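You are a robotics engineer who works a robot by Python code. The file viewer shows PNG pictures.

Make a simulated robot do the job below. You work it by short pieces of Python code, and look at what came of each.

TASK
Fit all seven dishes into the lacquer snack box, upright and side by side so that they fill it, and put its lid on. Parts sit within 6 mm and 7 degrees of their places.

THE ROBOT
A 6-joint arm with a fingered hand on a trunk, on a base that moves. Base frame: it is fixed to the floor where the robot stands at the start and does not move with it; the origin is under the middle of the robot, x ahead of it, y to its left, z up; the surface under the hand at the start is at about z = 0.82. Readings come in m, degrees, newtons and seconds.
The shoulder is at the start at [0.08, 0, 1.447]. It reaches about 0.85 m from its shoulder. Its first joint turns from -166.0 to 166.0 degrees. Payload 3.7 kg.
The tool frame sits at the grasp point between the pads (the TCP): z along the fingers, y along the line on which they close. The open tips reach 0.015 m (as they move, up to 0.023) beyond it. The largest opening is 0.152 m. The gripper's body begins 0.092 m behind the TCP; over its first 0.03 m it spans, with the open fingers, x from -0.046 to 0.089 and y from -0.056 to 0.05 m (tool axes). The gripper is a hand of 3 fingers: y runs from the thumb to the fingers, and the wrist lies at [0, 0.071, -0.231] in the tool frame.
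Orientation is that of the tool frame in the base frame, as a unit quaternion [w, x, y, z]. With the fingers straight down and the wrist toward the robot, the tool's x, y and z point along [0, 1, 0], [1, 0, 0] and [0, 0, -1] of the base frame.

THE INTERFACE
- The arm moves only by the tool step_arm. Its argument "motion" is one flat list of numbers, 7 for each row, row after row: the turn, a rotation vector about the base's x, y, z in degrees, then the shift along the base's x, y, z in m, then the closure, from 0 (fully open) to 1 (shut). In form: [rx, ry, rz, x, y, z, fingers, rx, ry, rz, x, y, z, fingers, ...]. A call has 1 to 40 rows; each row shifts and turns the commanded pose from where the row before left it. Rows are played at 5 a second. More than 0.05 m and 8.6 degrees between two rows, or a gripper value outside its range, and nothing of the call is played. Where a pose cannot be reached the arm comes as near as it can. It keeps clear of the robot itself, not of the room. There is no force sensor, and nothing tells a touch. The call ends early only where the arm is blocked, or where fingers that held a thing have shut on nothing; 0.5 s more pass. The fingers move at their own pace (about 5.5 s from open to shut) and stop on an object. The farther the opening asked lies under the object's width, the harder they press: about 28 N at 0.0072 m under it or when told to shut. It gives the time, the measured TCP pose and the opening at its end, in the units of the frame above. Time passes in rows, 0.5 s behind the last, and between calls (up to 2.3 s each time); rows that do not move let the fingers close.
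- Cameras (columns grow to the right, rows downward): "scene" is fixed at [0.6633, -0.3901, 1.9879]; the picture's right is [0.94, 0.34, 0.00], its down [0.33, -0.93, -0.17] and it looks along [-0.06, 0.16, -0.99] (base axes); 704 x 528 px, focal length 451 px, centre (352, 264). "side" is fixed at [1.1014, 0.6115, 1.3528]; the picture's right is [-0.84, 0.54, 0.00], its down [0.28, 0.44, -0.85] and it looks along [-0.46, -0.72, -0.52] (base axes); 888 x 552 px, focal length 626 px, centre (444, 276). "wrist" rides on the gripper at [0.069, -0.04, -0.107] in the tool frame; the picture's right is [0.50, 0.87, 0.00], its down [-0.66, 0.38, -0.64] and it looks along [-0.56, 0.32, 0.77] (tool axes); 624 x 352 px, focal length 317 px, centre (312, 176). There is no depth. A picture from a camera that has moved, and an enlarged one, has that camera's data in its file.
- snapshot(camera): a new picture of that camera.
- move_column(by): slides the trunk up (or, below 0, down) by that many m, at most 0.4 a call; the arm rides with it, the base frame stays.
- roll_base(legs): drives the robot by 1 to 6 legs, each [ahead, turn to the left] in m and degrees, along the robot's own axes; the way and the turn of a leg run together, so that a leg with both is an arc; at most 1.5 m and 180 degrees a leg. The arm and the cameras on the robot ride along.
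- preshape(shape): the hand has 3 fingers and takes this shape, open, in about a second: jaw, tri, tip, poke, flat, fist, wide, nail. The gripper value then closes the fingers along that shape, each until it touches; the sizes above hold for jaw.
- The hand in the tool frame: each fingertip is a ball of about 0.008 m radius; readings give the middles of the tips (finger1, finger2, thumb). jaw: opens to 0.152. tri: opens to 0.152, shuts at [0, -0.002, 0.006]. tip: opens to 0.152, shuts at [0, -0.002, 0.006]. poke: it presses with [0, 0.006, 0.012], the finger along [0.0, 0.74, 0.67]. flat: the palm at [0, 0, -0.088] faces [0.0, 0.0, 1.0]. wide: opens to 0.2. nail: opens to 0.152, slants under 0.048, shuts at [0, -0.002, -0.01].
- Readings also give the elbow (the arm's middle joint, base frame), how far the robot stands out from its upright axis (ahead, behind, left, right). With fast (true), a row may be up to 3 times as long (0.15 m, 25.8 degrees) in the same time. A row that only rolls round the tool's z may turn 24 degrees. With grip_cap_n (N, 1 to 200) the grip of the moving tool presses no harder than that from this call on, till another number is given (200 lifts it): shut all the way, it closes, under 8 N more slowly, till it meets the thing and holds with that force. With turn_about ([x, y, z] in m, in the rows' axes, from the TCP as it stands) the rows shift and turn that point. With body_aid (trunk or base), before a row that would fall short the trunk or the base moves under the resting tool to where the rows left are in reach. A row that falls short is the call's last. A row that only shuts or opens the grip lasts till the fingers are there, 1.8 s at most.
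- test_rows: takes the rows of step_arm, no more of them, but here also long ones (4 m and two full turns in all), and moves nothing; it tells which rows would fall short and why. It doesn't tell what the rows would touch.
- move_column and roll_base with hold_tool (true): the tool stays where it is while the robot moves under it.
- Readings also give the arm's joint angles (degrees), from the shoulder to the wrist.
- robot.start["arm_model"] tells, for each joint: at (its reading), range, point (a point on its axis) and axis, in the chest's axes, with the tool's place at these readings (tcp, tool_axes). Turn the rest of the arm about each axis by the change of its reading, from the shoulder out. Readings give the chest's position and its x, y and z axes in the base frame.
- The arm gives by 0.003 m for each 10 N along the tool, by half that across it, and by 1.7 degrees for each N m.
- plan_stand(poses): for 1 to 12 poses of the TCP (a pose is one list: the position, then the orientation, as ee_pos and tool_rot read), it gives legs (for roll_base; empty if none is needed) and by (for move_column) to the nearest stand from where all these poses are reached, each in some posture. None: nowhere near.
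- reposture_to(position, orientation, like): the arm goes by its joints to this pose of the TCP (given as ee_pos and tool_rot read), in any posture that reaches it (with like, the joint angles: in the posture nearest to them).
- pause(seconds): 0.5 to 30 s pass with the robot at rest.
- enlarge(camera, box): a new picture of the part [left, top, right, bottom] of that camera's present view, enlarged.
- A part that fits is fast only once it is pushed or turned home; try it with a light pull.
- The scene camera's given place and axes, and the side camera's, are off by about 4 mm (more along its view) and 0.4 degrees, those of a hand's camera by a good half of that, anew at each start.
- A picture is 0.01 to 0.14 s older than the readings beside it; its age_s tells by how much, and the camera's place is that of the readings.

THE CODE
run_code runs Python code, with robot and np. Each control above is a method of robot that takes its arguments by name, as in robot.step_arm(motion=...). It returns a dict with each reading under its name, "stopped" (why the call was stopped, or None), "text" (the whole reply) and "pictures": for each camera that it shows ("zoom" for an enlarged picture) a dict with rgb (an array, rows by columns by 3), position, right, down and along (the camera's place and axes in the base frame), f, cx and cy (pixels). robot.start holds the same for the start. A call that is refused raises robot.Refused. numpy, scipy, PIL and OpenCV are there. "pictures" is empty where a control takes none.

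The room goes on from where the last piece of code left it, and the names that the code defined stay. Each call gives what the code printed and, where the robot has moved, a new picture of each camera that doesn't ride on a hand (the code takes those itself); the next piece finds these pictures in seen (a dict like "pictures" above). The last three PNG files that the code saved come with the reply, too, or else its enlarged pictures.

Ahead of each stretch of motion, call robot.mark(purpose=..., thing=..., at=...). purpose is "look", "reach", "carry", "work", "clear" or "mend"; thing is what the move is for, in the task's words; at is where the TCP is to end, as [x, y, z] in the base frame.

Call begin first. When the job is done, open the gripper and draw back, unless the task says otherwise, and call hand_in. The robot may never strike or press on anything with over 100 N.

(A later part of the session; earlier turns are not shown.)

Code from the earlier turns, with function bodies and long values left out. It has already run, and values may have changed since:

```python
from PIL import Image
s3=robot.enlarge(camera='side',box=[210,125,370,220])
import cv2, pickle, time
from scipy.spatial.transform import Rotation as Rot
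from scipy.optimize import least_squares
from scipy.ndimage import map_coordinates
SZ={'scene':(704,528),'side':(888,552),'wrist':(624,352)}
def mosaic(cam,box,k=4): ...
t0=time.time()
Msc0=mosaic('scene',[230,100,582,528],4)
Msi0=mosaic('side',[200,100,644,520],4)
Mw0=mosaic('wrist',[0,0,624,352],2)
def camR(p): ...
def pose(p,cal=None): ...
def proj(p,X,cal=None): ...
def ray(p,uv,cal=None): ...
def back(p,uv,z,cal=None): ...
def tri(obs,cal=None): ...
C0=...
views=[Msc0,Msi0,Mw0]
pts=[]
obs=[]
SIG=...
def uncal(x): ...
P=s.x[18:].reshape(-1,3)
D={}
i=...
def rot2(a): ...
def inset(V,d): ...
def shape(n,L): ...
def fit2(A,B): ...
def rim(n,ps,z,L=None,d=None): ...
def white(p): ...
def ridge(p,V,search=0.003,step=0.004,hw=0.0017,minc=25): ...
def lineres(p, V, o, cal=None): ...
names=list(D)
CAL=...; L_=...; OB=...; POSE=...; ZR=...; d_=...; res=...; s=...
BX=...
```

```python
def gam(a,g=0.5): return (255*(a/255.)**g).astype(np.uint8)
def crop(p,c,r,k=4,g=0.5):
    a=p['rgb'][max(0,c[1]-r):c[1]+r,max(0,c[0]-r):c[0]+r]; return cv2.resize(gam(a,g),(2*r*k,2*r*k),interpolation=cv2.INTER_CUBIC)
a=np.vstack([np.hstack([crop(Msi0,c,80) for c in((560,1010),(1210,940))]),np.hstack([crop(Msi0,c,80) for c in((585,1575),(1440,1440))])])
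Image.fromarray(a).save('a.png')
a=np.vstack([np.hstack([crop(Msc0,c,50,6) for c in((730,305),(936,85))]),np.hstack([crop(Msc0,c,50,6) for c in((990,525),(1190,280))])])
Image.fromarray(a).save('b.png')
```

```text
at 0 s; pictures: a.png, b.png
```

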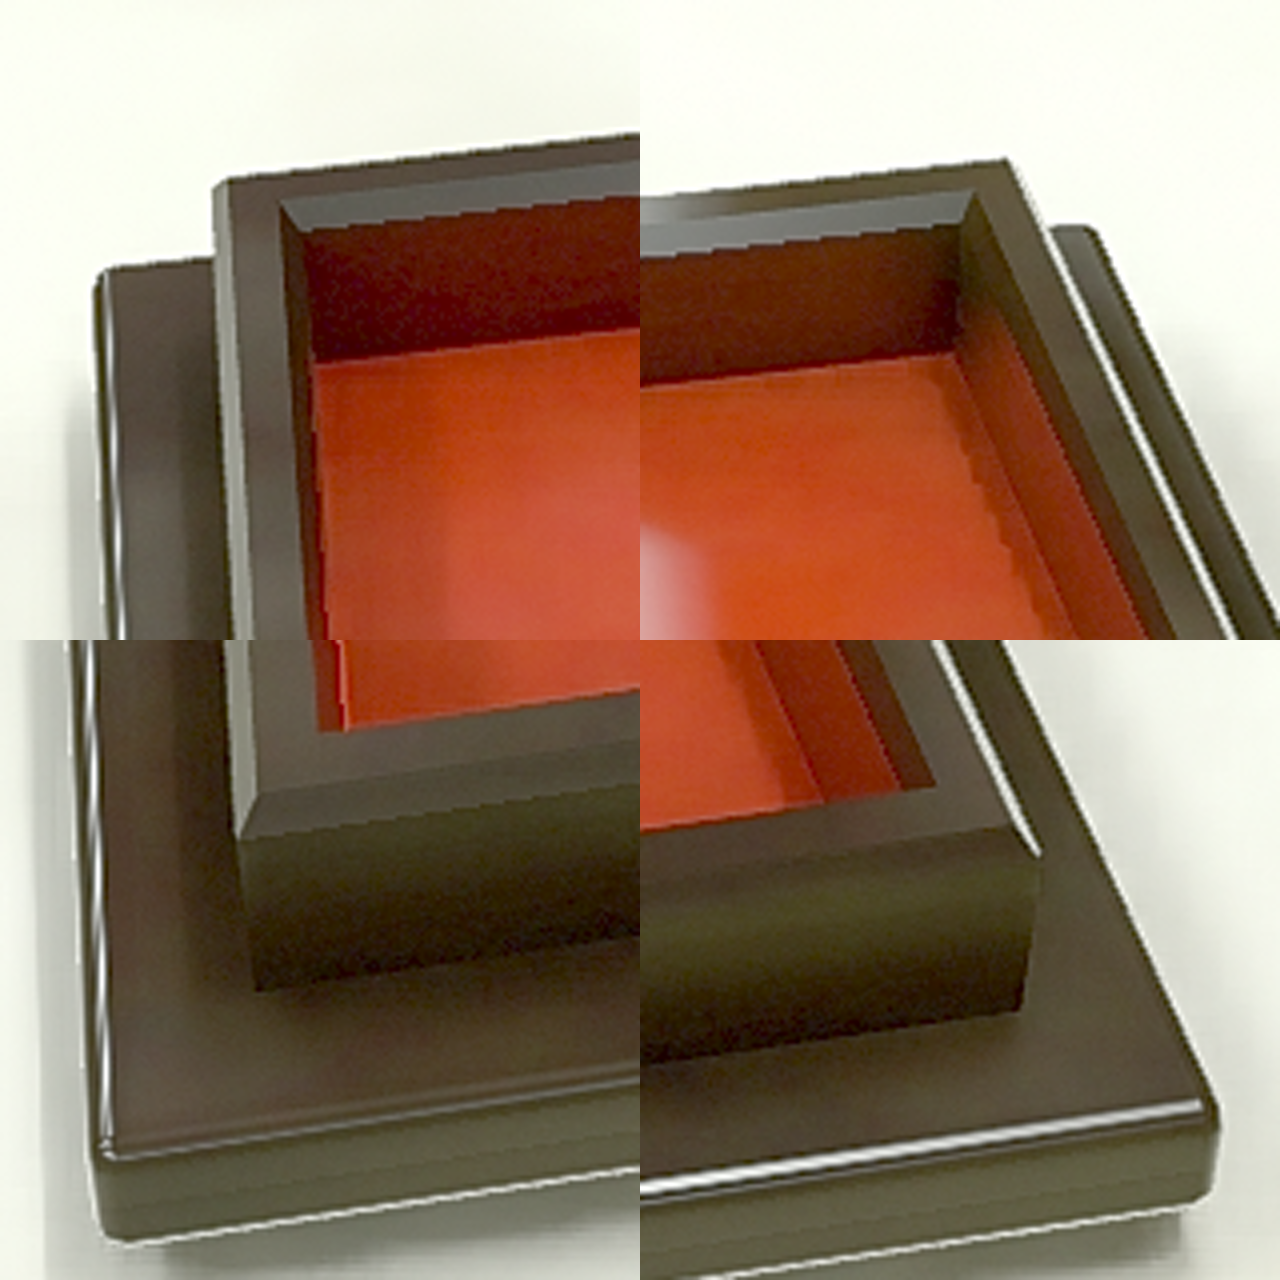

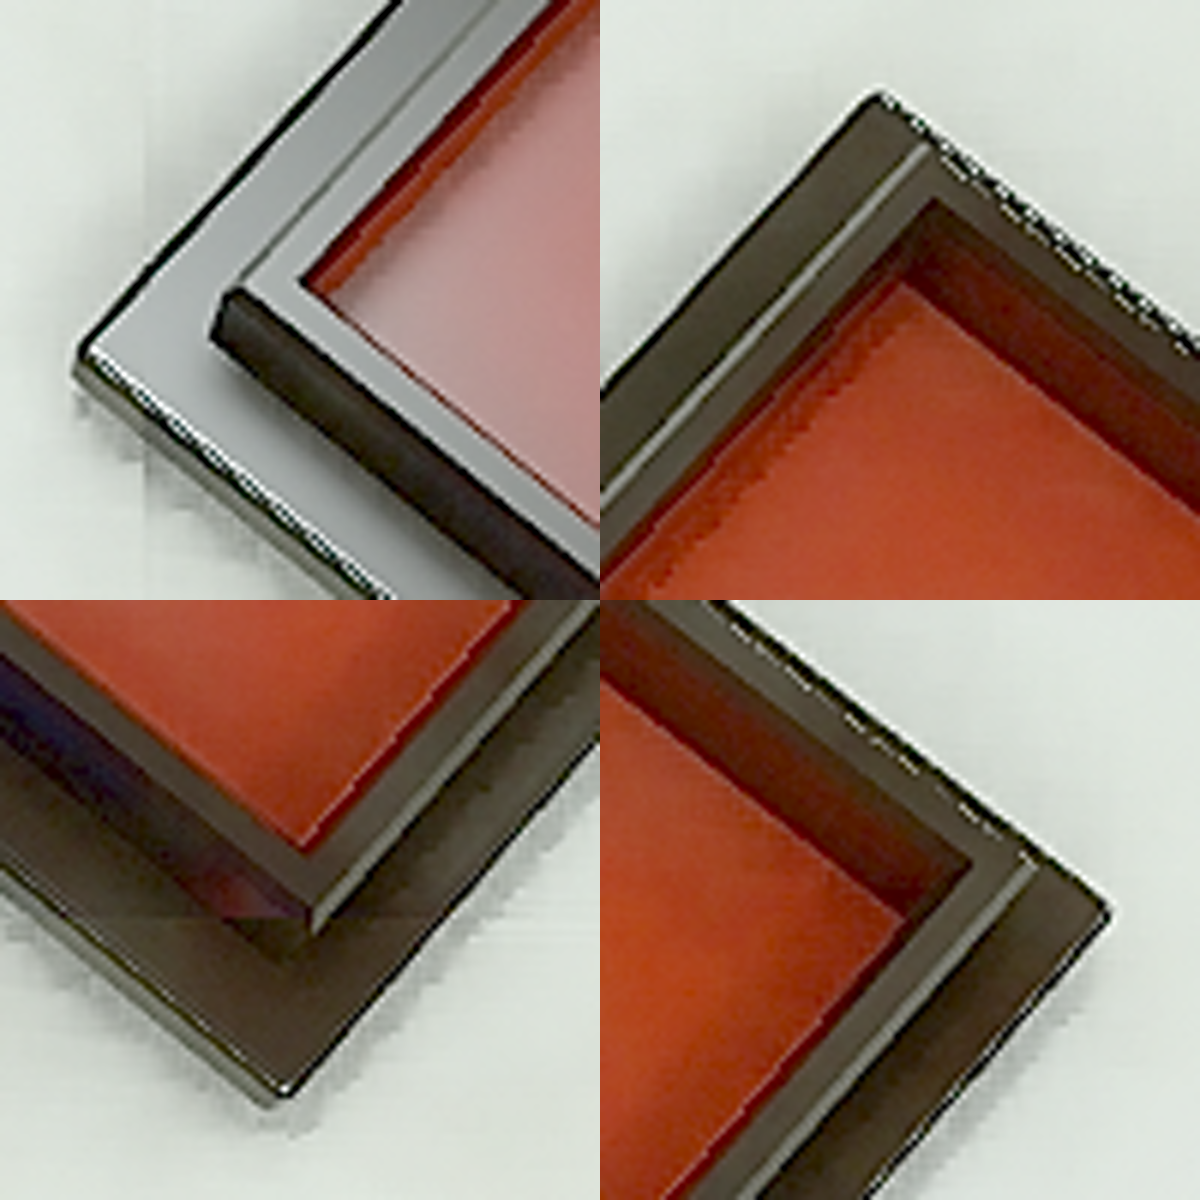

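```python
def si(o,u): return (Msi0,np.array(o)+np.mod(u,640)/4)
def sc_(o,u): return (Msc0,np.array(o)+np.mod(u,600)/6)
FR,FL,NL,NR=(-1,-1),(1,-1),(1,1),(-1,1)
BO=[('ti',FL,si((480,930),(280,203))),('ci',FL,si((480,930),(300,233))),('fl',FL,si((480,930),(316,365))),('to',FL,si((480,930),(227,178))),('co',FL,si((480,930),(212,190))),
('ti',FR,si((1130,860),(975,189))),('ci',FR,si((1130,860),(962,222))),('fl',FR,si((1130,860),(952,352))),('to',FR,si((1130,860),(1007,157))),
('ti',NL,si((505,1495),(317,733))),('to',NL,si((505,1495),(260,794))),('co',NL,si((505,1495),(240,840))),('ft',NL,si((505,1495),(257,992))),
('ti',NR,si((1360,1360),(936,785))),('to',NR,si((1360,1360),(1015,826))),('co',NR,si((1360,1360),(1041,857))),('ft',NR,si((1360,1360),(1021,1009))),
('ti',FR,sc_((680,255),(301,282))),('to',FR,sc_((680,255),(241,288))),('ft',FR,sc_((680,255),(212,340))),
('ti',NR,sc_((886,35),(934,199))),('fl',NR,sc_((886,35),(902,281))),('to',NR,sc_((886,35),(929,148))),
('ti',FL,sc_((940,475),(305,857))),('to',FL,sc_((940,475),(310,908))),('co',FL,sc_((940,475),(313,935))),
('ti',NL,sc_((1140,230),(973,863))),('fl',NL,sc_((1140,230),(905,920)))]
def boxpt(b,k,c):
    a,z={'ti':(b[4],b[7]),'ci':(b[3],b[8]),'fl':(b[3],b[9]),'to':(b[5],b[7]),'co':(b[6],b[10]),'ft':(b[6],b[11])}[k]
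    return np.r_[b[:2]+rot2(b[2])@(a*np.array(c)),z]
def boxres(b,cal=None): return np.concatenate([proj(p,boxpt(b,k,c),cal)-u for k,c,(p,u) in BO])
s=least_squares(boxres,[.808,.136,-.385,.11,.112,.116,.118,.85,.847,.835,.847,.835],x_scale=.001)
BOX=s.x;print(BOX,np.degrees(BOX[2]),np.sqrt(np.mean(s.fun**2)))
# lid bottom, tray, table
for X,u in ((tri([(Msc0,(401,1081)),(Msi0,(604,329))])[0],(610,398)),(tri([(Msc0,(712,1365)),(Msi0,(87,366))])[0],(101,437))):
    zs=np.arange(.80,.85,.0002);e=[np.linalg.norm(proj(Msi0,[X[0],X[1],z])-u) for z in zs];print('lid bottom',zs[np.argmin(e)],min(e))
p=dict(s3['pictures']['zoom']);p['cam']='side'
kc=np.array([.6995,-.6297])
for z in np.arange(.860,.90,.004): print(round(z,3),proj(p,[*kc,z]))
print('px/mm',p['f']/((np.r_[kc,.88]-p['position'])@p['along'])/1000)
k6=robot.enlarge(camera='side',box=[262,140,312,172])
```

```text
[ 0.8079  0.1371 -0.3851  0.1096  0.1109  0.115   0.1164  0.8525  0.8501  0.8366  0.8504  0.8364] -22.065503314882065 0.43277667729971175
lid bottom 0.8231999999999975 0.01072927033738652
lid bottom 0.8227999999999975 0.6685197955875783
0.86 [437.5136 229.23  ]
0.864 [436.1814 219.3377]
0.868 [434.8449 209.4143]
0.872 [433.5043 199.4598]
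0.876 [432.1594 189.4739]
0.88 [430.8102 179.4565]
0.884 [429.4569 169.4074]
0.888 [428.0992 159.3266]
0.892 [426.7372 149.2138]
0.896 [425.3709 139.0689]
0.9 [424.0003 128.8918]
px/mm 2.6254225498345853
at 0 s; pictures: 030_zoom.png
```

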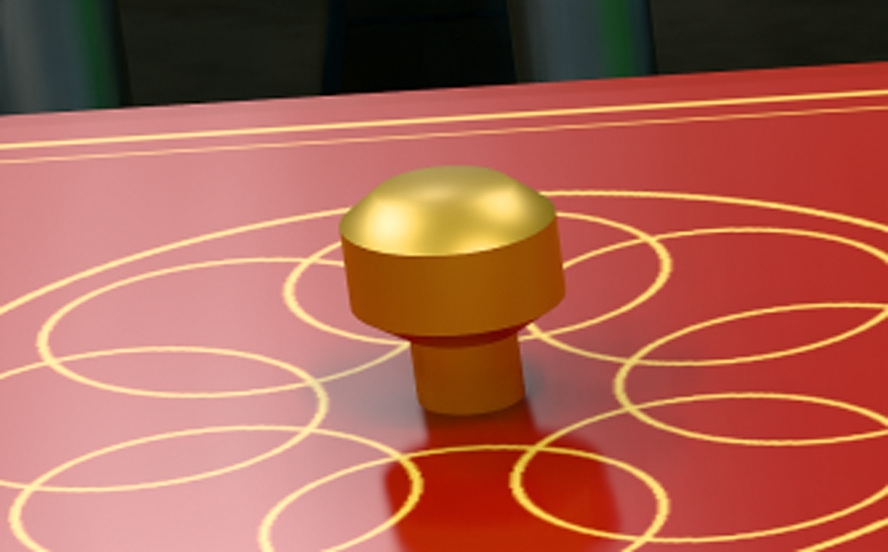

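```python
ps=dict(robot.start['pictures']['scene']);ps['cam']='scene'
pi_=dict(robot.start['pictures']['side']);pi_['cam']='side'
T=back(ps,[(152,370),(450,48),(624,181)],0.823);print(T)
e=T[1]-T[0];e/=np.linalg.norm(e);nT=np.array([e[1],-e[0],0]);print('normal',nT,np.degrees(np.arctan2(nT[1],nT[0])),'dist',T@nT)
print('estop',tri([(ps,(231,145)),(pi_,(785,465))]),'led',tri([(ps,(194.5,231.5)),(pi_,(652,371))]))
for z in (0.25,0.3):
    Bp=back(ps,[(168,200),(230,258),(297,195),(270,245),(190,245)],z);print(z,np.linalg.norm(Bp[:,:2],axis=1),Bp@nT)
a=robot.enlarge(camera='scene',box=[130,110,370,290])['pictures']['zoom']['rgb'];Image.fromarray(gam(a,.6)).save('a.png')
a=robot.enlarge(camera='side',box=[560,300,888,552])['pictures']['zoom']['rgb'];Image.fromarray(gam(a,.6)).save('b.png')
def Rtool(psi,tilt=0.):
    # psi: heading of tool y in the base frame (deg); tilt about tool x (deg)
    R0=np.array([[0,1,0],[1,0,0],[0,0,-1.]]).T
    return Rot.from_euler('z',psi,degrees=True).as_matrix()@R0@Rot.from_euler('x',tilt,degrees=True).as_matrix()
def quat(R): q=Rot.from_matrix(R).as_quat(); return [float(q[3]),*map(float,q[:3])]
def mat(q): return Rot.from_quat([*q[1:],q[0]]).as_matrix()
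for poses in ([[.808,.137,.86,*quat(Rtool(0))]],[[.808,.137,.86,*quat(Rtool(120))],[.70,-.63,.88,*quat(Rtool(120))],[.53,-.33,.85,*quat(Rtool(90))]]):
    print(robot.plan_stand(poses=poses)['text'])
```

```text
[[ 0.206  -0.6199  0.823 ]
 [ 0.6451  0.4884  0.823 ]
 [ 1.2072  0.2632  0.823 ]]
normal [ 0.9297 -0.3683  0.    ] -21.613708565400373 dist [0.4199 0.4199 1.0253]
estop (array([-0.0763,  0.1982,  0.2555]), [0.000824568549145126, 0.0008245685491452637]) led (array([-0.0751, -0.187 ,  0.256 ]), [0.00016866527793210048, 0.00016866527793198865])
0.25 [0.2508 0.2567 0.2678 0.2632 0.2534] [-0.1757  0.1765  0.201   0.2593  0.0213]
0.3 [0.2314 0.2672 0.2748 0.2777 0.2522] [-0.1488  0.1933  0.2171  0.2737  0.0426]
legs: None
by: None
legs: None
by: None
at 0 s; pictures: scene, side, a.png, b.png
```

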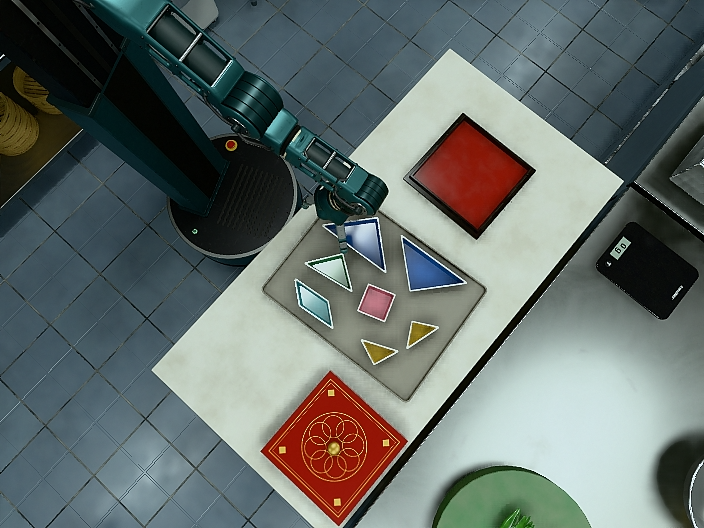

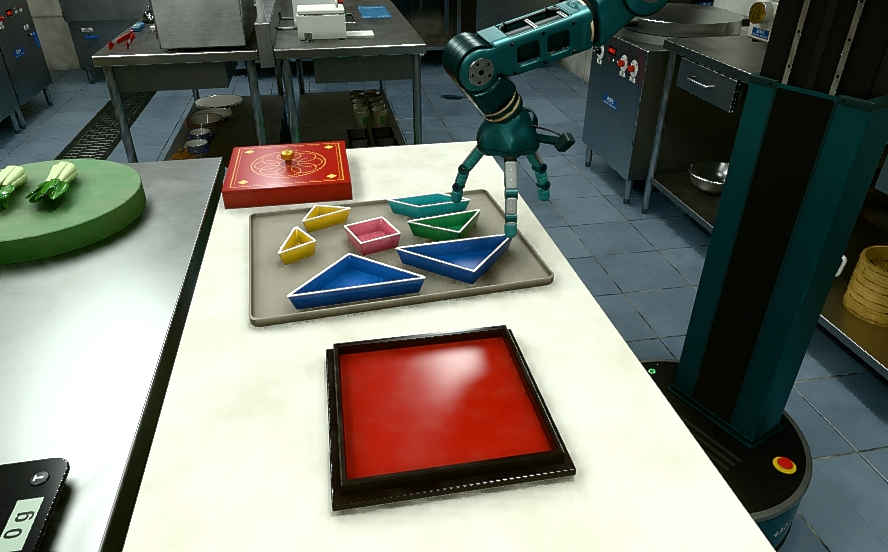

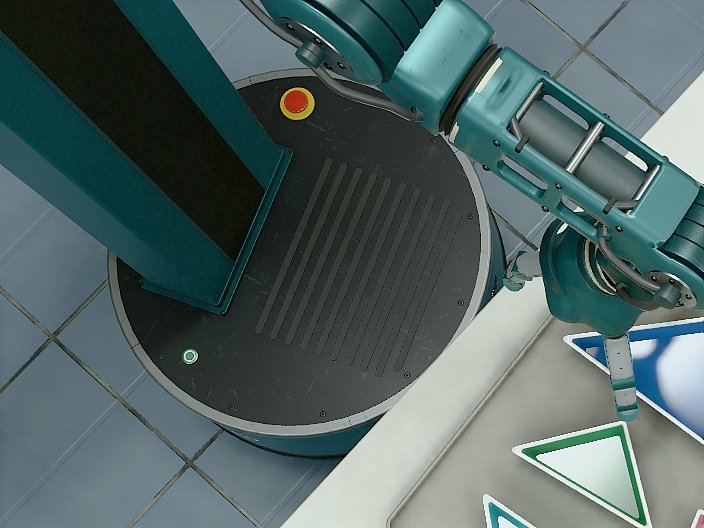

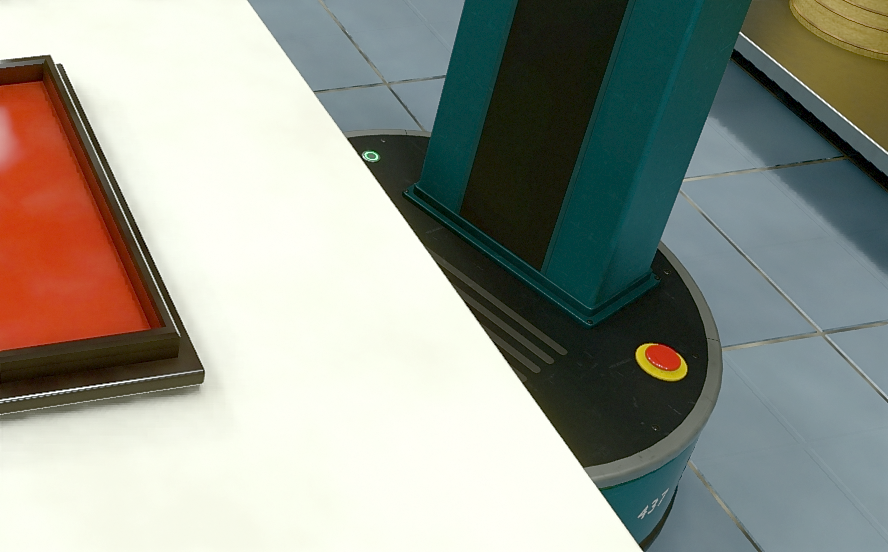

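```python
AM=robot.start['arm_model'];AT=np.array(AM['at']);RG=np.array(AM['range']);PT=np.array(AM['point']);AX=np.array(AM['axis'])
JI=[0,1,3,4,5,6]
def fk(q):
    R=np.eye(3);t=np.zeros(3)
    for j in JI:
        Rj=Rot.from_rotvec(AX[j]/np.linalg.norm(AX[j])*np.radians(q[j]-AT[j])).as_matrix()
        t=t+R@(PT[j]-Rj@PT[j]);R=R@Rj
    return R@np.array(AM['tcp'])+t,R@np.array(AM['tool_axes']).T
L1=np.linalg.norm(PT[3]-PT[1]);L2=np.linalg.norm(PT[5]-PT[3]);print(L1,L2)
u=PT[3]-PT[1];v=PT[5]-PT[3]
a1=np.degrees(np.arcsin(-u[2]/L1));a2=np.degrees(np.arcsin(-v[2]/L2));print(a1,a2,np.degrees(np.arcsin(-AX[4][2])))
print('wrist off axis5',np.cross(PT[5]-PT[4],AX[4]),'axis7',np.cross(PT[5]-PT[6],AX[6]))
n2=nT[:2];t2=np.array([-n2[1],n2[0]])
for nm,X,psis in (('box',[.808,.137,.87],(180,150,120,90,-90,-120)),('lid',[.70,-.63,.885],(180,150,120,90,60)),('Y1',[.808,-.309,.85],(180,150,120,90,60)),('S',[.683,-.274,.85],(180,120,60,0))):
    for psi in psis:
        r=robot.plan_stand(poses=[[*X,*quat(Rtool(psi))]])
        pos=np.zeros(2);h=0
        for a,b in (r['legs'] or []):
            pos+=a*np.array([np.cos(np.radians(h+b/2)),np.sin(np.radians(h+b/2))]);h+=b
        print(nm,psi,r['legs'],r['by'],'n,t',round(pos@n2,3),round(pos@t2,3),h)
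```

```text
0.34315859307323193 0.2640424397705793
34.973978819141536 21.48323735828701 13.85113059350432
wrist off axis5 [0.     0.     0.0001] axis7 [ 0.  0. -0.]
box 180 [[0.0, 45.0], [0.3182, 0.0], [0.0, -45.0]] -0.2 n,t 0.126 0.292 0.0
box 150 [[0.0, 45.0], [0.3182, 0.0], [0.0, -45.0]] -0.2 n,t 0.126 0.292 0.0
box 120 [[0.0, 45.0], [0.3182, 0.0], [0.0, -45.0]] -0.2 n,t 0.126 0.292 0.0
box 90 [[0.0, 56.3], [0.5408, 0.0], [0.0, -56.3]] -0.3 n,t 0.113 0.529 0.0
box -90 [[0.0, 45.0], [0.3182, 0.0], [0.0, -75.0]] -0.2 n,t 0.126 0.292 -30.0
box -120 [[0.0, 45.0], [0.3182, 0.0], [0.0, -45.0]] -0.3 n,t 0.126 0.292 0.0
lid 180 [[0.0, -72.9], [1.0201, 0.0], [0.0, 72.9]] -0.1 n,t 0.638 -0.796 0.0
lid 150 [[0.0, -72.9], [1.0201, 0.0], [0.0, 72.9]] -0.2 n,t 0.638 -0.796 0.0
lid 120 None None n,t 0.0 0.0 0
lid 90 None None n,t 0.0 0.0 0
lid 60 None None n,t 0.0 0.0 0
Y1 180 None None n,t 0.0 0.0 0
Y1 150 None None n,t 0.0 0.0 0
Y1 120 None None n,t 0.0 0.0 0
Y1 90 None None n,t 0.0 0.0 0
Y1 60 None None n,t 0.0 0.0 0
S 180 [[0.0, -63.4], [0.1677, 0.0], [0.0, 63.4]] -0.3 n,t 0.125 -0.112 0.0
S 120 [[0.0, -63.4], [0.1677, 0.0], [0.0, 63.4]] -0.3 n,t 0.125 -0.112 0.0
S 60 [[0.0, 26.6], [0.1677, 0.0], [0.0, -26.6]] -0.3 n,t 0.112 0.125 0.0
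S 0 None None n,t 0.0 0.0 0
at 0 s; pictures: scene, side
```

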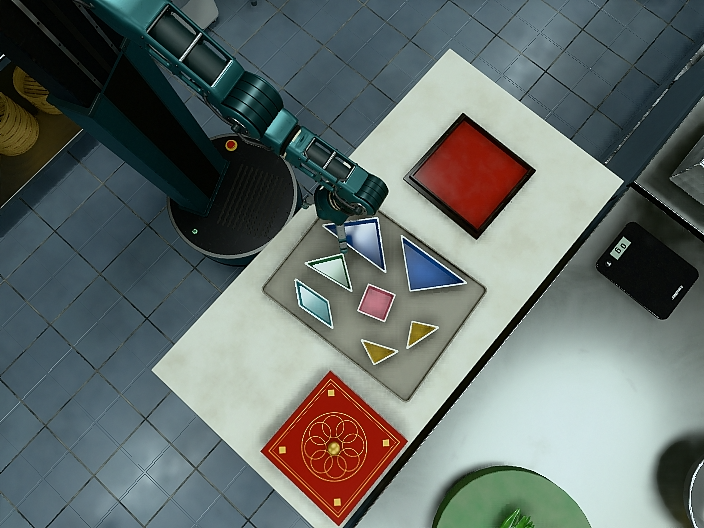

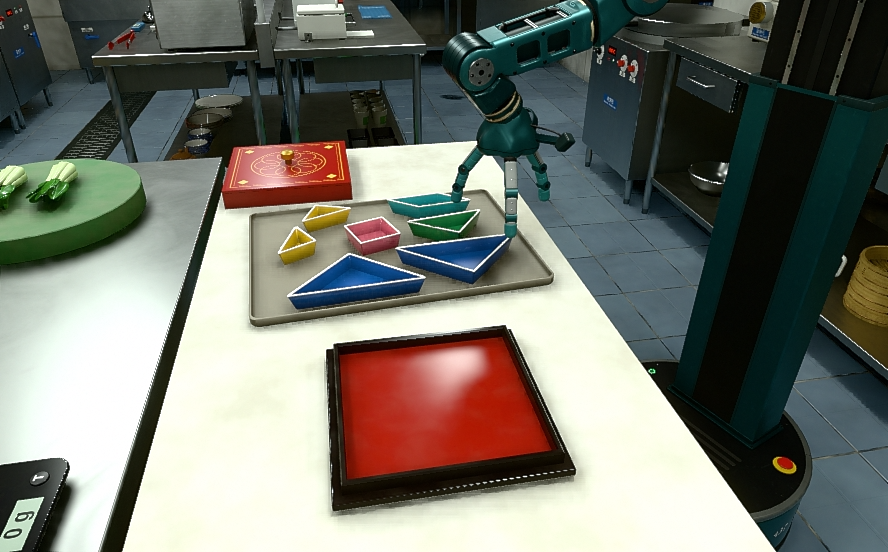

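```python
AXn=[a/np.linalg.norm(a) if np.linalg.norm(a)>0 else a for a in AX];RT0=np.array(AM['tool_axes']).T
WT=RT0.T@(PT[5]-np.array(AM['tcp']));print(WT)
def rj(j,deg):
    a=AXn[j];th=np.radians(deg);K=np.array([[0,-a[2],a[1]],[a[2],0,-a[0]],[-a[1],a[0],0]]);return np.eye(3)+np.sin(th)*K+(1-np.cos(th))*K@K
def Rz(deg): R=np.eye(3);R[:2,:2]=rot2(np.radians(deg));return R
def wrap(a): return (a+180)%360-180
def sang(a,b,ax):
    a=a-ax*(a@ax);b=b-ax*(b@ax);return np.degrees(np.arctan2(np.cross(a,b)@ax,a@b))
def ik(X,R,st):
    # st: x,y,heading,chest z
    Rb=Rz(st[2]);o=np.array([st[0],st[1],st[3]]);R=Rb.T@R;W=Rb.T@(np.asarray(X)-o)+R@WT-PT[1]
    d=np.linalg.norm(W)
    if d>L1+L2-1e-4: return None,d,None
    q=np.zeros(7);q[0]=-np.degrees(np.arctan2(W[1],W[0]))
    g=180-np.degrees(np.arccos((L1*L1+L2*L2-d*d)/(2*L1*L2)));q[3]=g+AT[3]-(a1-a2)
    p1=np.degrees(np.arcsin(-W[2]/d)+np.arccos((L1*L1+d*d-L2*L2)/(2*L1*d)));q[1]=AT[1]+a1-p1
    Ru=rj(0,q[0]-AT[0])@rj(1,q[1]-AT[1]);Rf=Ru@rj(3,q[3]-AT[3]);Rr=Rf.T@R@RT0.T
    v=Rr@AXn[6];q[5]=-np.degrees(np.arccos(np.clip(v@AXn[4],-1,1)));R6=rj(5,q[5]-AT[5])
    q[4]=wrap(AT[4]+sang(R6@AXn[6],v,AXn[4]));R7=(rj(4,q[4]-AT[4])@R6).T@Rr
    e=np.array([0,1.,0]);q[6]=wrap(AT[6]+sang(e,R7@e,AXn[6]))
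    return q,d,o+Rb@(PT[1]+Ru@(PT[3]-PT[1]))
print(ik([.523,-.1166,.9231],Rtool(0),(0,0,0,1.447)))
for psi in range(0,181,15): print(psi,ik([.68,0,.86],Rtool(psi),(0,0,0,1.22)))
q_=L_/4
SLOT={'Bt':[(2,2),(4,4),(0,4)],'Br':[(2,2),(4,0),(4,4)],'G':[(0,0),(2,0),(0,2)],'P':[(1,1),(2,0),(4,0),(3,1)],'S':[(2,2),(1,3),(0,2),(1,1)],'Ya':[(2,2),(1,1),(3,1)],'Yb':[(1,3),(0,4),(0,2)]}
def slotV(sl,k,sh=0):
    V=(np.array(SLOT[sl],float)-2)*L_/4;return np.roll(V@rot2(BOX[2]+k*np.pi/2).T+BOX[:2],-sh,0)
def slotpose(n,sl,k,sh=0):
    V=slotV(sl,k,sh);p=fit2(shape(n,L_),V);assert np.abs(shape(n,L_)@rot2(p[2]).T+p[:2]-V).max()<1e-6,(n,sl,sh);return p
def grasp_local(n,e,mode,tilt=6.,along=0.):
    V=inset(shape(n,L_),0.0038);A,B=V[e],V[(e+1)%len(V)];u=(B-A)/np.linalg.norm(B-A);m=np.array([u[1],-u[0]])
    X=A+u*(-A@u+along);psi=np.degrees(np.arctan2(m[1],m[0]))+(0 if mode=='F' else 180)
    R=Rot.from_rotvec(np.radians(tilt)*np.r_[u,0]).as_matrix()@Rtool(psi)
    assert -R[:2,2]@m>=0
    return np.r_[X,0]+R[:,1]*0.0032,R
def world(ps,X,R,z): Rp=Rz(np.degrees(ps[2]));return Rp@X+np.r_[ps[:2],z],Rp@R
HN=np.degrees(np.arctan2(n2[1],n2[0]))
def stand(n,t,h,z): return (*(n*n2+t*t2),HN+h,z)
def okz(X,R,nth):
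    zs=[]
    for z in np.arange(1.12,1.48,0.02):
        good=True
        for dz in (0,0.05):
            q,d,el=ik(X+[0,0,dz],R,stand(*nth,z))
            if q is None or d>0.602 or q[5]<-112 or abs(q[6])>168 or abs(q[4])>160 or el[2]<0.95: good=False;break
        if good: zs.append(z);qq=q
    return (round(min(zs),2),round(max(zs),2),int(qq[6])) if zs else None
nth=(0.13,0.15,0)
PK={}
for n in names:
    for e in range(len(D[n])):
        for mode in 'FT':
            if n[0]=='Y' and mode=='T': continue
            X,R=grasp_local(n,e,mode);r=okz(*world(POSE[n],X,R,.85),nth)
            if r: PK[n,e,mode]=r
for k in range(4):
    print('--- k',k)
    for (n,e,mode),r in PK.items():
        for sl in SLOT:
            if sl[0]!=n[0]: continue
            for sh in {'S':(0,1,2,3),'P':(0,2)}.get(n,(0,)):
                X,R=grasp_local(n,e,mode);r2=okz(*world(slotpose(n,sl,k,sh),X,R,.86),nth)
                if r2 and r[2]*r2[2]>0:
                    S_=SLOT[sl];print(n,e,mode,sl,sh,S_[(e+sh)%len(S_)],S_[(e+sh+1)%len(S_)],*r,'|',*r2)
```

```text
[-0.      0.0707 -0.2306]
(array([  12.799 ,   49.1634,    0.    ,   26.9827,   -9.0512, -115.1609,  -13.7405]), np.float64(0.603074019284336), array([ 0.3541, -0.0622,  1.2504]))
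0 (None, np.float64(0.683185849636659), None)
15 (None, np.float64(0.6810690668450253), None)
30 (None, np.float64(0.6748195119349721), None)
45 (None, np.float64(0.6647550476896225), None)
60 (None, np.float64(0.651404295263423), None)
75 (None, np.float64(0.6355027179929005), None)
90 (None, np.float64(0.6179824408053708), None)
105 (array([ -6.6853,  63.9024,   0.    ,  31.3799, -39.5078, -88.7357, -99.7543]), np.float64(0.5999499705920702), array([0.3997, 0.0375, 1.1014]))
120 (array([  -6.1785,   57.0062,    0.    ,   46.49  ,  -36.1298,  -85.7731, -116.8723]), np.float64(0.5826434684055395), array([0.3835, 0.0329, 1.0636]))
135 (array([  -5.1838,   52.7532,    0.    ,   55.6169,  -29.9532,  -81.4166, -132.4998]), np.float64(0.5673600191192308), array([0.3717, 0.0265, 1.0414]))
150 (array([  -3.7447,   49.9111,    0.    ,   61.6371,  -21.4471,  -77.5353, -148.0477]), np.float64(0.5553464540153049), array([0.363 , 0.0186, 1.0271]))
165 (array([  -1.9623,   48.2419,    0.    ,   65.1433,  -11.1962,  -74.9102, -163.8939]), np.float64(0.5476581546150456), array([0.3577, 0.0096, 1.0189]))
180 (array([  0.0083,  47.6883,   0.    ,  66.3013,   0.0094, -73.9857, 179.9963]), np.float64(0.5450088218733379), array([0.3559, 0.    , 1.0162]))
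--- k 0
B2 1 T Bt 0 (4, 4) (0, 4) 1.22 1.28 91 | 1.12 1.2 127
B2 2 F Bt 0 (0, 4) (2, 2) 1.2 1.42 109 | 1.34 1.46 161
G 2 F G 0 (0, 2) (0, 0) 1.42 1.44 -68 | 1.28 1.46 -138
P 0 F P 0 (1, 1) (2, 0) 1.32 1.42 82 | 1.24 1.46 139
P 2 T P 0 (4, 0) (3, 1) 1.3 1.44 92 | 1.12 1.36 152
P 3 T P 0 (3, 1) (1, 1) 1.42 1.42 53 | 1.16 1.34 110
S 0 F S 2 (0, 2) (1, 1) 1.22 1.46 122 | 1.28 1.46 159
S 1 T S 2 (1, 1) (2, 2) 1.12 1.34 -122 | 1.24 1.4 -101
S 2 T S 2 (2, 2) (1, 3) 1.12 1.36 140 | 1.34 1.42 165
S 2 T S 3 (1, 3) (0, 2) 1.12 1.36 140 | 1.34 1.4 79
S 3 F S 2 (1, 3) (0, 2) 1.2 1.42 -105 | 1.26 1.4 -89
Y2 1 F Yb 0 (0, 4) (0, 2) 1.12 1.22 -128 | 1.24 1.46 -120
--- k 1
B2 1 F Bt 0 (4, 4) (0, 4) 1.2 1.26 -91 | 1.26 1.46 -128
B2 1 T Br 0 (4, 0) (4, 4) 1.22 1.28 91 | 1.12 1.2 127
B2 2 F Br 0 (4, 4) (2, 2) 1.2 1.42 109 | 1.34 1.46 161
P 3 F P 0 (3, 1) (1, 1) 1.26 1.46 -109 | 1.12 1.32 -141
S 0 F S 1 (1, 3) (0, 2) 1.22 1.46 122 | 1.24 1.46 145
S 1 T S 1 (0, 2) (1, 1) 1.12 1.34 -122 | 1.18 1.36 -110
S 2 T S 1 (1, 1) (2, 2) 1.12 1.36 140 | 1.12 1.38 156
S 2 T S 2 (2, 2) (1, 3) 1.12 1.36 140 | 1.34 1.34 76
S 3 F S 1 (2, 2) (1, 3) 1.2 1.42 -105 | 1.2 1.4 -95
Y1 0 F Ya 0 (2, 2) (1, 1) 1.12 1.2 131 | 1.2 1.44 149
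Y1 2 F Ya 0 (3, 1) (2, 2) 1.12 1.12 -126 | 1.12 1.26 -102
--- k 2
B1 0 F Bt 0 (2, 2) (4, 4) 1.3 1.46 -126 | 1.22 1.42 -94
B1 1 F Bt 0 (4, 4) (0, 4) 1.44 1.46 67 | 1.2 1.42 95
B1 1 T Bt 0 (4, 4) (0, 4) 1.34 1.46 -101 | 1.36 1.36 -72
B1 2 T Bt 0 (0, 4) (2, 2) 1.28 1.46 121 | 1.12 1.38 154
B2 1 F Br 0 (4, 0) (4, 4) 1.2 1.26 -91 | 1.26 1.46 -128
P 0 F P 2 (4, 0) (3, 1) 1.32 1.42 82 | 1.44 1.46 166
P 3 T P 2 (2, 0) (4, 0) 1.42 1.42 53 | 1.12 1.28 126
S 0 F S 0 (2, 2) (1, 3) 1.22 1.46 122 | 1.18 1.42 149
S 2 T S 0 (0, 2) (1, 1) 1.12 1.36 140 | 1.12 1.16 162
S 3 F S 0 (1, 1) (2, 2) 1.2 1.42 -105 | 1.12 1.22 -104
Y1 0 F Yb 0 (1, 3) (0, 4) 1.12 1.2 131 | 1.16 1.38 143
Y1 2 F Yb 0 (0, 2) (1, 3) 1.12 1.12 -126 | 1.12 1.22 -109
--- k 3
B1 0 F Br 0 (2, 2) (4, 0) 1.3 1.46 -126 | 1.22 1.42 -94
B1 1 F Br 0 (4, 0) (4, 4) 1.44 1.46 67 | 1.2 1.42 95
B1 1 T Br 0 (4, 0) (4, 4) 1.34 1.46 -101 | 1.36 1.36 -72
B1 2 T Br 0 (4, 4) (2, 2) 1.28 1.46 121 | 1.12 1.38 154
G 0 F G 0 (0, 0) (2, 0) 1.3 1.46 -158 | 1.22 1.46 -117
G 1 T G 0 (2, 0) (0, 2) 1.28 1.46 -117 | 1.24 1.34 -96
G 2 T G 0 (0, 2) (0, 0) 1.32 1.46 100 | 1.12 1.36 127
P 0 T P 2 (4, 0) (3, 1) 1.34 1.44 -82 | 1.28 1.46 -98
P 1 T P 2 (3, 1) (1, 1) 1.2 1.46 -119 | 1.2 1.46 -141
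P 2 F P 2 (1, 1) (2, 0) 1.36 1.38 -76 | 1.3 1.46 -84
P 2 T P 2 (1, 1) (2, 0) 1.3 1.44 92 | 1.38 1.44 78
P 3 F P 2 (2, 0) (4, 0) 1.26 1.46 -109 | 1.26 1.46 -132
S 0 F S 3 (1, 1) (2, 2) 1.22 1.46 122 | 1.3 1.46 159
S 1 T S 3 (2, 2) (1, 3) 1.12 1.34 -122 | 1.12 1.22 -105
S 2 T S 0 (0, 2) (1, 1) 1.12 1.36 140 | 1.18 1.18 90
S 3 F S 3 (0, 2) (1, 1) 1.2 1.42 -105 | 1.12 1.22 -99
Y2 1 F Ya 0 (1, 1) (3, 1) 1.12 1.22 -128 | 1.24 1.46 -130
at 0 s; pictures: none, as the robot has not moved
```

```python
def grasp_local(n,e,mode,lean=0.,tilt=6.,along=0.,roll=0):
    V=inset(shape(n,L_),0.0038);A,B=V[e],V[(e+1)%len(V)];u=(B-A)/np.linalg.norm(B-A);m=np.array([u[1],-u[0]])
    X=A+u*(-A@u+along);psi=np.degrees(np.arctan2(m[1],m[0]))+(0 if mode=='F' else 180)
    R=Rot.from_rotvec(np.radians(tilt)*np.r_[u,0]).as_matrix()@Rot.from_rotvec(np.radians(lean)*np.r_[m,0]).as_matrix()@Rtool(psi)
    return np.r_[X,0]+R[:,1]*0.0032,R@Rz(roll)
ZS=np.arange(1.12,1.47,0.04)
def okset(X,R,nth):
    out={}
    for iz,z in enumerate(ZS):
        for dz in (0,0.05):
            q,d,el=ik(X+[0,0,dz],R,stand(*nth,z))
            if q is None or d>0.600 or q[5]<-110 or abs(q[6])>166 or abs(q[4])>160 or el[2]<0.935: break
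        else: out[iz]=q[6]
    return out
def inside(V,p): 
    E=np.roll(V,-1,0)-V;return ((E[:,0]*(p-V)[:,1]-E[:,1]*(p-V)[:,0])>0).all()
def options(nth):
    O={k:[] for k in range(4)}
    for n in names:
        for e in range(len(D[n])):
            if n=='P' and e in (0,2): continue
            for mode in 'FT':
                if n[0]=='Y' and mode=='T': continue
                for lean in (0,-8,8,-15,15):
                    X,R=grasp_local(n,e,mode,lean);r=okset(*world(POSE[n],X,R,.85),nth)
                    if not r: continue
                    for k in range(4):
                        for sl in SLOT:
                            if sl[0]!=n[0]: continue
                            for sh in {'S':(0,1,2,3),'P':(0,2)}.get(n,(0,)):
                                Xp,Rp=world(slotpose(n,sl,k,sh),X,R,.86);r2=okset(Xp,Rp,nth)
                                if not r2: continue
                                a,b=np.mean(list(r.values())),np.mean(list(r2.values()))
                                if a*b<0: continue
                                m=Rp[:2,1]*(1 if mode=='F' else -1)
                                nb={s2 for s2 in SLOT if s2!=sl for w in (-.022,0,.022) if inside(slotV(s2,k),Xp[:2]+m*0.015+Rp[:2,0]*w)}
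                                O[k].append(dict(n=n,e=e,mode=mode,lean=lean,sl=sl,sh=sh,a=a,b=b,za=set(r),zb=set(r2),nb=nb))
    return O
import heapq
def solve(O):
    pq=[(0,0,frozenset(),frozenset(),0.,8,[])];seen_=set();c=0
    while pq:
        cost,_,un,us,q7,iz,path=heapq.heappop(pq)
        if len(un)==7: return cost,path
        key=(un,us,round(q7/30),iz)
        if key in seen_: continue
        seen_.add(key)
        for o in O:
            if o['n'] in un or o['sl'] in us or (o['nb']&us): continue
            if not o['nb'] and o['lean'] and o['mode']=='F': continue
            both=o['za']&o['zb']
            for za,zb in ([(z,z) for z in both] if both else [min(((a,b) for a in o['za'] for b in o['zb']),key=lambda t:abs(t[0]-t[1]))]):
                w=abs(o['a']-q7)/50+abs(o['a']-o['b'])/100+abs(o['lean'])/8+(za!=iz)*1+(za!=zb)*1.2+(0 if o['nb'] else (3 if o['n'][0]!='B' else 4))
                c+=1;heapq.heappush(pq,(cost+w,c,un|{o['n']},us|{o['sl']},o['b'],zb,path+[(o,za,zb)]))
    return None,None
t0=time.time();SOL={}
for t in (0.12,0.16,0.2):
    O=options((0.13,t,0))
    for k in range(4):
        cost,path=solve(O[k]);SOL[t,k]=(cost,path,O[k]);print('t',t,'k',k,cost,round(time.time()-t0))
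        for o,za,zb in path or []: print('   ',o['n'],o['e'],o['mode'],o['lean'],o['sl'],o['sh'],int(o['a']),int(o['b']),round(ZS[za],2),round(ZS[zb],2),o['nb'])
```

```text
t 0.12 k 0 None 1
t 0.12 k 1 None 1
t 0.12 k 2 None 1
t 0.12 k 3 None 1
t 0.16 k 0 None 3
t 0.16 k 1 None 3
t 0.16 k 2 None 3
t 0.16 k 3 None 3
t 0.2 k 0 None 5
t 0.2 k 1 None 5
t 0.2 k 2 None 5
t 0.2 k 3 None 5
at 0 s; pictures: none, as the robot has not moved
```

```python
def options(nth,rolls=(0,120,-120)):
    O={k:[] for k in range(4)}
    for n in names:
        for e in range(len(D[n])):
            if n=='P' and e in (0,2): continue
            for mode in 'FT':
                if n[0]=='Y' and mode=='T': continue
                for lean,roll in [(l,r) for l in (0,-8,8,-15,15,-22,22) for r in rolls]:
                    X,R=grasp_local(n,e,mode,lean,roll=roll);r=okset(*world(POSE[n],X,R,.85),nth)
                    if not r: continue
                    m0=grasp_local(n,e,'F',0,0)[1][:,1]
                    for k in range(4):
                        for sl in SLOT:
                            if sl[0]!=n[0]: continue
                            for sh in {'S':(0,1,2,3),'P':(0,2)}.get(n,(0,)):
                                sp=slotpose(n,sl,k,sh);Xp,Rp=world(sp,X,R,.86);r2=okset(Xp,Rp,nth)
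                                if not r2: continue
                                a,b=np.mean(list(r.values())),np.mean(list(r2.values()))
                                m=rot2(sp[2])@m0[:2];u=np.array([-m[1],m[0]])
                                nb={s2 for s2 in SLOT if s2!=sl for w in (-.02,0,.02) if inside(slotV(s2,k),Xp[:2]+m*0.015+u*w*(1 if mode=='F' else .5))}
                                O[k].append(dict(n=n,e=e,mode=mode,lean=lean,roll=roll,sl=sl,sh=sh,a=a,b=b,za=set(r),zb=set(r2),nb=nb))
    return O
def solve(O,rollw=1.0):
    pq=[(0,0,frozenset(),frozenset(),0.,8,[])];seen_=set();c=0
    while pq:
        cost,_,un,us,q7,iz,path=heapq.heappop(pq)
        if len(un)==7: return cost,path
        key=(un,us,round(q7/40),iz)
        if key in seen_: continue
        seen_.add(key)
        for o in O:
            if o['n'] in un or o['sl'] in us or (o['nb']&us): continue
            if not o['nb'] and o['lean'] and o['mode']=='F': continue
            both=o['za']&o['zb']
            for za,zb in ([(z,z) for z in ([iz] if iz in both else both)] if both else [min(((a,b) for a in o['za'] for b in o['zb']),key=lambda t:abs(t[0]-t[1]))]):
                w=abs(o['a']-q7)/70+abs(o['a']-o['b'])/60+abs(o['lean'])/8+(za!=iz)*1+(za!=zb)*1.2+(0 if o['nb'] else (3 if o['n'][0]!='B' else 4))+rollw*(o['roll']!=0)
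                c+=1;heapq.heappush(pq,(cost+w,c,un|{o['n']},us|{o['sl']},o['b'],zb,path+[(o,za,zb)]))
    return None,None
def show(path):
    for o,za,zb in path or []: print('   ',o['n'],o['e'],o['mode'],'lean',o['lean'],'roll',o['roll'],o['sl'],o['sh'],int(o['a']),int(o['b']),round(ZS[za],2),round(ZS[zb],2),o['nb'])
t0=time.time();SOL={}
for t in (0.16,0.22):
    O=options((0.13,t,0))
    for k in range(4):
        print('t',t,'k',k,sorted({(o['n'],o['sl']) for o in O[k] if o['roll']==0}))
        for rl in (0,1):
            cost,path=solve([o for o in O[k] if rl or o['roll']==0]);SOL[t,k,rl]=(cost,path,O[k]);print('  rolls',rl,cost,round(time.time()-t0));show(path)
```

```text
t 0.16 k 0 [('B1', 'Br'), ('B1', 'Bt'), ('B2', 'Br'), ('B2', 'Bt'), ('G', 'G'), ('P', 'P'), ('S', 'S'), ('Y1', 'Ya'), ('Y2', 'Ya'), ('Y2', 'Yb')]
  rolls 0 29.20645303058153 7
    P 3 T lean -15 roll 0 P 0 41 108 1.44 1.44 {'Ya'}
    B1 2 T lean -15 roll 0 Br 0 125 71 1.28 1.28 {'Bt'}
    B2 2 F lean 0 roll 0 Bt 0 126 163 1.4 1.4 {'S'}
    Y1 0 F lean 8 roll 0 Ya 0 133 -111 1.24 1.24 {'S'}
    S 3 F lean -8 roll 0 S 2 -118 -95 1.44 1.44 {'Yb'}
    G 2 F lean 0 roll 0 G 0 -68 -149 1.44 1.44 set()
    Y2 1 F lean 0 roll 0 Yb 0 -133 -136 1.2 1.24 set()
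  rolls 1 24.513403344360274 25
    P 3 T lean -8 roll 0 P 0 45 112 1.44 1.4 {'Ya'}
    B2 2 F lean 0 roll 0 Bt 0 126 163 1.4 1.4 {'S'}
    B1 0 T lean 0 roll 120 Br 0 153 104 1.28 1.28 {'Ya'}
    Y1 0 F lean 8 roll 0 Ya 0 133 -111 1.24 1.24 {'S'}
    Y2 2 F lean 8 roll 120 Yb 0 -150 -155 1.24 1.24 {'S'}
    S 0 T lean 0 roll -120 S 2 -155 -132 1.24 1.24 {'G'}
    G 2 F lean 0 roll 0 G 0 -68 -149 1.44 1.44 set()
t 0.16 k 1 [('B1', 'Br'), ('B1', 'Bt'), ('B2', 'Br'), ('B2', 'Bt'), ('G', 'G'), ('P', 'P'), ('S', 'S'), ('Y1', 'Ya'), ('Y1', 'Yb'), ('Y2', 'Yb')]
  rolls 0 31.195852398135393 27
    P 3 F lean 0 roll 0 P 0 -126 -149 1.24 1.24 {'Ya', 'Br'}
    Y1 2 F lean -8 roll 0 Ya 0 -125 -109 1.24 1.24 {'Br'}
    Y2 1 F lean 0 roll 0 Yb 0 -133 111 1.2 1.28 set()
    B2 2 F lean 0 roll 0 Br 0 126 163 1.4 1.4 {'Bt'}
    B1 2 T lean 0 roll 0 Bt 0 128 -110 1.4 1.4 {'S'}
    S 1 T lean 0 roll 0 S 1 -132 -118 1.2 1.2 {'G'}
    G 2 F lean 0 roll 0 G 0 -68 111 1.44 1.28 set()
  rolls 1 29.438299794362855 41
    P 3 F lean 0 roll 0 P 0 -126 -149 1.24 1.24 {'Ya', 'Br'}
    B2 0 T lean 0 roll 0 Br 0 -144 -109 1.12 1.12 {'Ya'}
    Y2 2 F lean 0 roll 120 Yb 0 -151 102 1.12 1.32 {'S'}
    Y1 0 F lean 22 roll 0 Ya 0 130 160 1.32 1.32 {'S'}
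    B1 2 T lean 0 roll 0 Bt 0 128 -110 1.32 1.32 {'S'}
    S 1 T lean 0 roll 0 S 1 -132 -118 1.32 1.32 {'G'}
    G 2 F lean 0 roll 0 G 0 -68 111 1.44 1.28 set()
t 0.16 k 2 [('B1', 'Br'), ('B1', 'Bt'), ('B2', 'Br'), ('B2', 'Bt'), ('P', 'P'), ('S', 'S'), ('Y1', 'Ya'), ('Y1', 'Yb'), ('Y2', 'Ya')]
  rolls 0 None 42
  rolls 1 30.456014594611833 51
    G 1 T lean 0 roll -120 G 0 114 -132 1.32 1.24 {'Ya', 'P', 'S'}
    S 3 F lean 0 roll 0 S 0 -122 -110 1.24 1.24 {'Ya'}
    P 3 F lean 0 roll 0 P 0 -126 128 1.24 1.24 {'Ya', 'Br'}
    Y1 0 F lean 0 roll 0 Yb 0 134 153 1.12 1.12 {'Bt'}
    Y2 2 F lean 0 roll 120 Ya 0 -151 -74 1.12 1.32 {'Br'}
    B1 0 F lean 0 roll 0 Bt 0 -140 -110 1.32 1.32 {'Br'}
    B2 1 F lean 0 roll 0 Br 0 -95 -143 1.24 1.24 set()
t 0.16 k 3 [('B1', 'Br'), ('B1', 'Bt'), ('B2', 'Br'), ('B2', 'Bt'), ('G', 'G'), ('P', 'P'), ('S', 'S'), ('Y1', 'Yb'), ('Y2', 'Ya'), ('Y2', 'Yb')]
  rolls 0 27.09025906065157 53
    B1 0 F lean 0 roll 0 Br 0 -140 -110 1.28 1.28 {'Ya', 'P'}
    Y1 2 F lean -15 roll 0 Yb 0 -124 163 1.28 1.28 {'S'}
    B2 2 F lean -8 roll 0 Bt 0 129 -106 1.28 1.28 {'S'}
    S 3 F lean -8 roll 0 S 3 -118 -100 1.28 1.28 {'G'}
    Y2 1 F lean -8 roll 0 Ya 0 -131 -144 1.28 1.28 {'P'}
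    G 0 F lean 0 roll 0 G 0 -163 -136 1.44 1.44 set()
    P 3 F lean 0 roll 0 P 2 -126 -144 1.44 1.44 set()
  rolls 1 23.544466679709366 72
    Y1 2 F lean -15 roll 0 Yb 0 -124 163 1.28 1.28 {'S'}
    B2 2 F lean -8 roll 0 Bt 0 129 -106 1.28 1.28 {'S'}
    G 1 T lean 0 roll 0 G 0 -128 -100 1.28 1.28 {'P', 'S'}
    S 0 T lean 0 roll -120 S 3 -155 -131 1.28 1.28 {'Ya'}
    B1 0 F lean 0 roll 0 Br 0 -140 -110 1.28 1.28 {'Ya', 'P'}
    Y2 1 F lean -8 roll 0 Ya 0 -131 -144 1.28 1.28 {'P'}
    P 3 F lean 0 roll 0 P 2 -126 -144 1.28 1.28 set()
t 0.22 k 0 [('B1', 'Br'), ('B1', 'Bt'), ('B2', 'Br'), ('B2', 'Bt'), ('G', 'G'), ('P', 'P'), ('S', 'S'), ('Y1', 'Ya'), ('Y2', 'Ya'), ('Y2', 'Yb')]
  rolls 0 None 78
  rolls 1 27.323308397528837 97
    P 3 F lean 0 roll -120 P 0 104 165 1.44 1.44 {'Ya', 'Br'}
    B1 0 T lean 0 roll 120 Br 0 143 95 1.28 1.28 {'Ya'}
    B2 2 F lean 0 roll 0 Bt 0 122 160 1.28 1.28 {'S'}
    Y1 0 F lean 15 roll 0 Ya 0 125 -120 1.24 1.24 {'S'}
    Y2 2 F lean 15 roll 120 Yb 0 -152 -161 1.24 1.28 {'S'}
    S 0 T lean 0 roll -120 S 2 -161 -139 1.28 1.28 {'G'}
    G 2 F lean 0 roll 0 G 0 -79 -157 1.4 1.4 set()
t 0.22 k 1 [('B1', 'Br'), ('B1', 'Bt'), ('B2', 'Br'), ('B2', 'Bt'), ('G', 'G'), ('P', 'P'), ('S', 'S'), ('Y1', 'Ya'), ('Y1', 'Yb'), ('Y2', 'Yb')]
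  rolls 0 None 98
  rolls 1 29.849715574320832 111
    P 3 F lean 0 roll 0 P 0 -131 -153 1.2 1.2 {'Ya', 'Br'}
    Y1 2 F lean -8 roll 0 Ya 0 -130 -111 1.2 1.2 {'Br'}
    Y2 2 F lean 8 roll 120 Yb 0 -154 97 1.16 1.36 {'S'}
    B2 2 F lean 0 roll 0 Br 0 122 160 1.36 1.36 {'Bt'}
    B1 2 T lean 0 roll 0 Bt 0 121 -116 1.36 1.36 {'S'}
    S 1 T lean 0 roll 0 S 1 -136 -122 1.24 1.24 {'G'}
    G 2 F lean 0 roll 0 G 0 -79 106 1.4 1.28 set()
t 0.22 k 2 [('B1', 'Br'), ('B1', 'Bt'), ('B2', 'Br'), ('B2', 'Bt'), ('G', 'G'), ('P', 'P'), ('S', 'S'), ('Y1', 'Ya'), ('Y1', 'Yb')]
  rolls 0 None 112
  rolls 1 27.761237309293282 124
    G 1 T lean 0 roll -120 G 0 106 -137 1.32 1.32 {'Ya', 'P', 'S'}
    B1 0 F lean 0 roll 0 Bt 0 -149 -115 1.32 1.32 {'Br'}
    P 1 T lean 15 roll 0 P 2 -133 -50 1.4 1.4 {'Ya'}
    Y1 2 F lean -8 roll 0 Yb 0 -130 -118 1.16 1.16 {'S'}
    S 3 F lean 0 roll 0 S 0 -128 -116 1.16 1.16 {'Ya'}
    Y2 2 F lean 8 roll 120 Ya 0 -154 -75 1.16 1.36 {'Br'}
    B2 1 F lean 0 roll 0 Br 0 -101 -148 1.28 1.28 set()
t 0.22 k 3 [('B1', 'Br'), ('B1', 'Bt'), ('B2', 'Br'), ('B2', 'Bt'), ('G', 'G'), ('P', 'P'), ('S', 'S'), ('Y1', 'Yb'), ('Y2', 'Ya')]
  rolls 0 27.363789233510538 126
    Y1 0 F lean 22 roll 0 Yb 0 124 71 1.16 1.16 {'Bt'}
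    B2 2 F lean 0 roll 0 Bt 0 122 -116 1.16 1.16 {'S'}
    B1 0 F lean 0 roll 0 Br 0 -149 -115 1.28 1.28 {'Ya', 'P'}
    Y2 1 F lean -15 roll 0 Ya 0 -134 -151 1.28 1.28 {'P'}
    P 3 F lean 0 roll 0 P 2 -131 -151 1.28 1.28 set()
    S 3 F lean 0 roll 0 S 3 -128 -108 1.28 1.28 {'G'}
    G 2 T lean 0 roll 0 G 0 98 130 1.36 1.36 set()
  rolls 1 22.482364914055108 140
    G 1 T lean 0 roll -120 G 0 106 137 1.44 1.44 {'P', 'S'}
    Y1 0 F lean 22 roll 0 Yb 0 124 71 1.16 1.16 {'Bt'}
    B2 2 F lean 0 roll 0 Bt 0 122 -116 1.16 1.16 {'S'}
    S 0 T lean 0 roll -120 S 3 -161 -135 1.28 1.28 {'Ya'}
    B1 0 F lean 0 roll 0 Br 0 -149 -115 1.28 1.28 {'Ya', 'P'}
    Y2 1 F lean -15 roll 0 Ya 0 -134 -151 1.28 1.28 {'P'}
    P 3 F lean 0 roll 0 P 2 -131 -151 1.28 1.28 set()
at 0 s; pictures: none, as the robot has not moved
```

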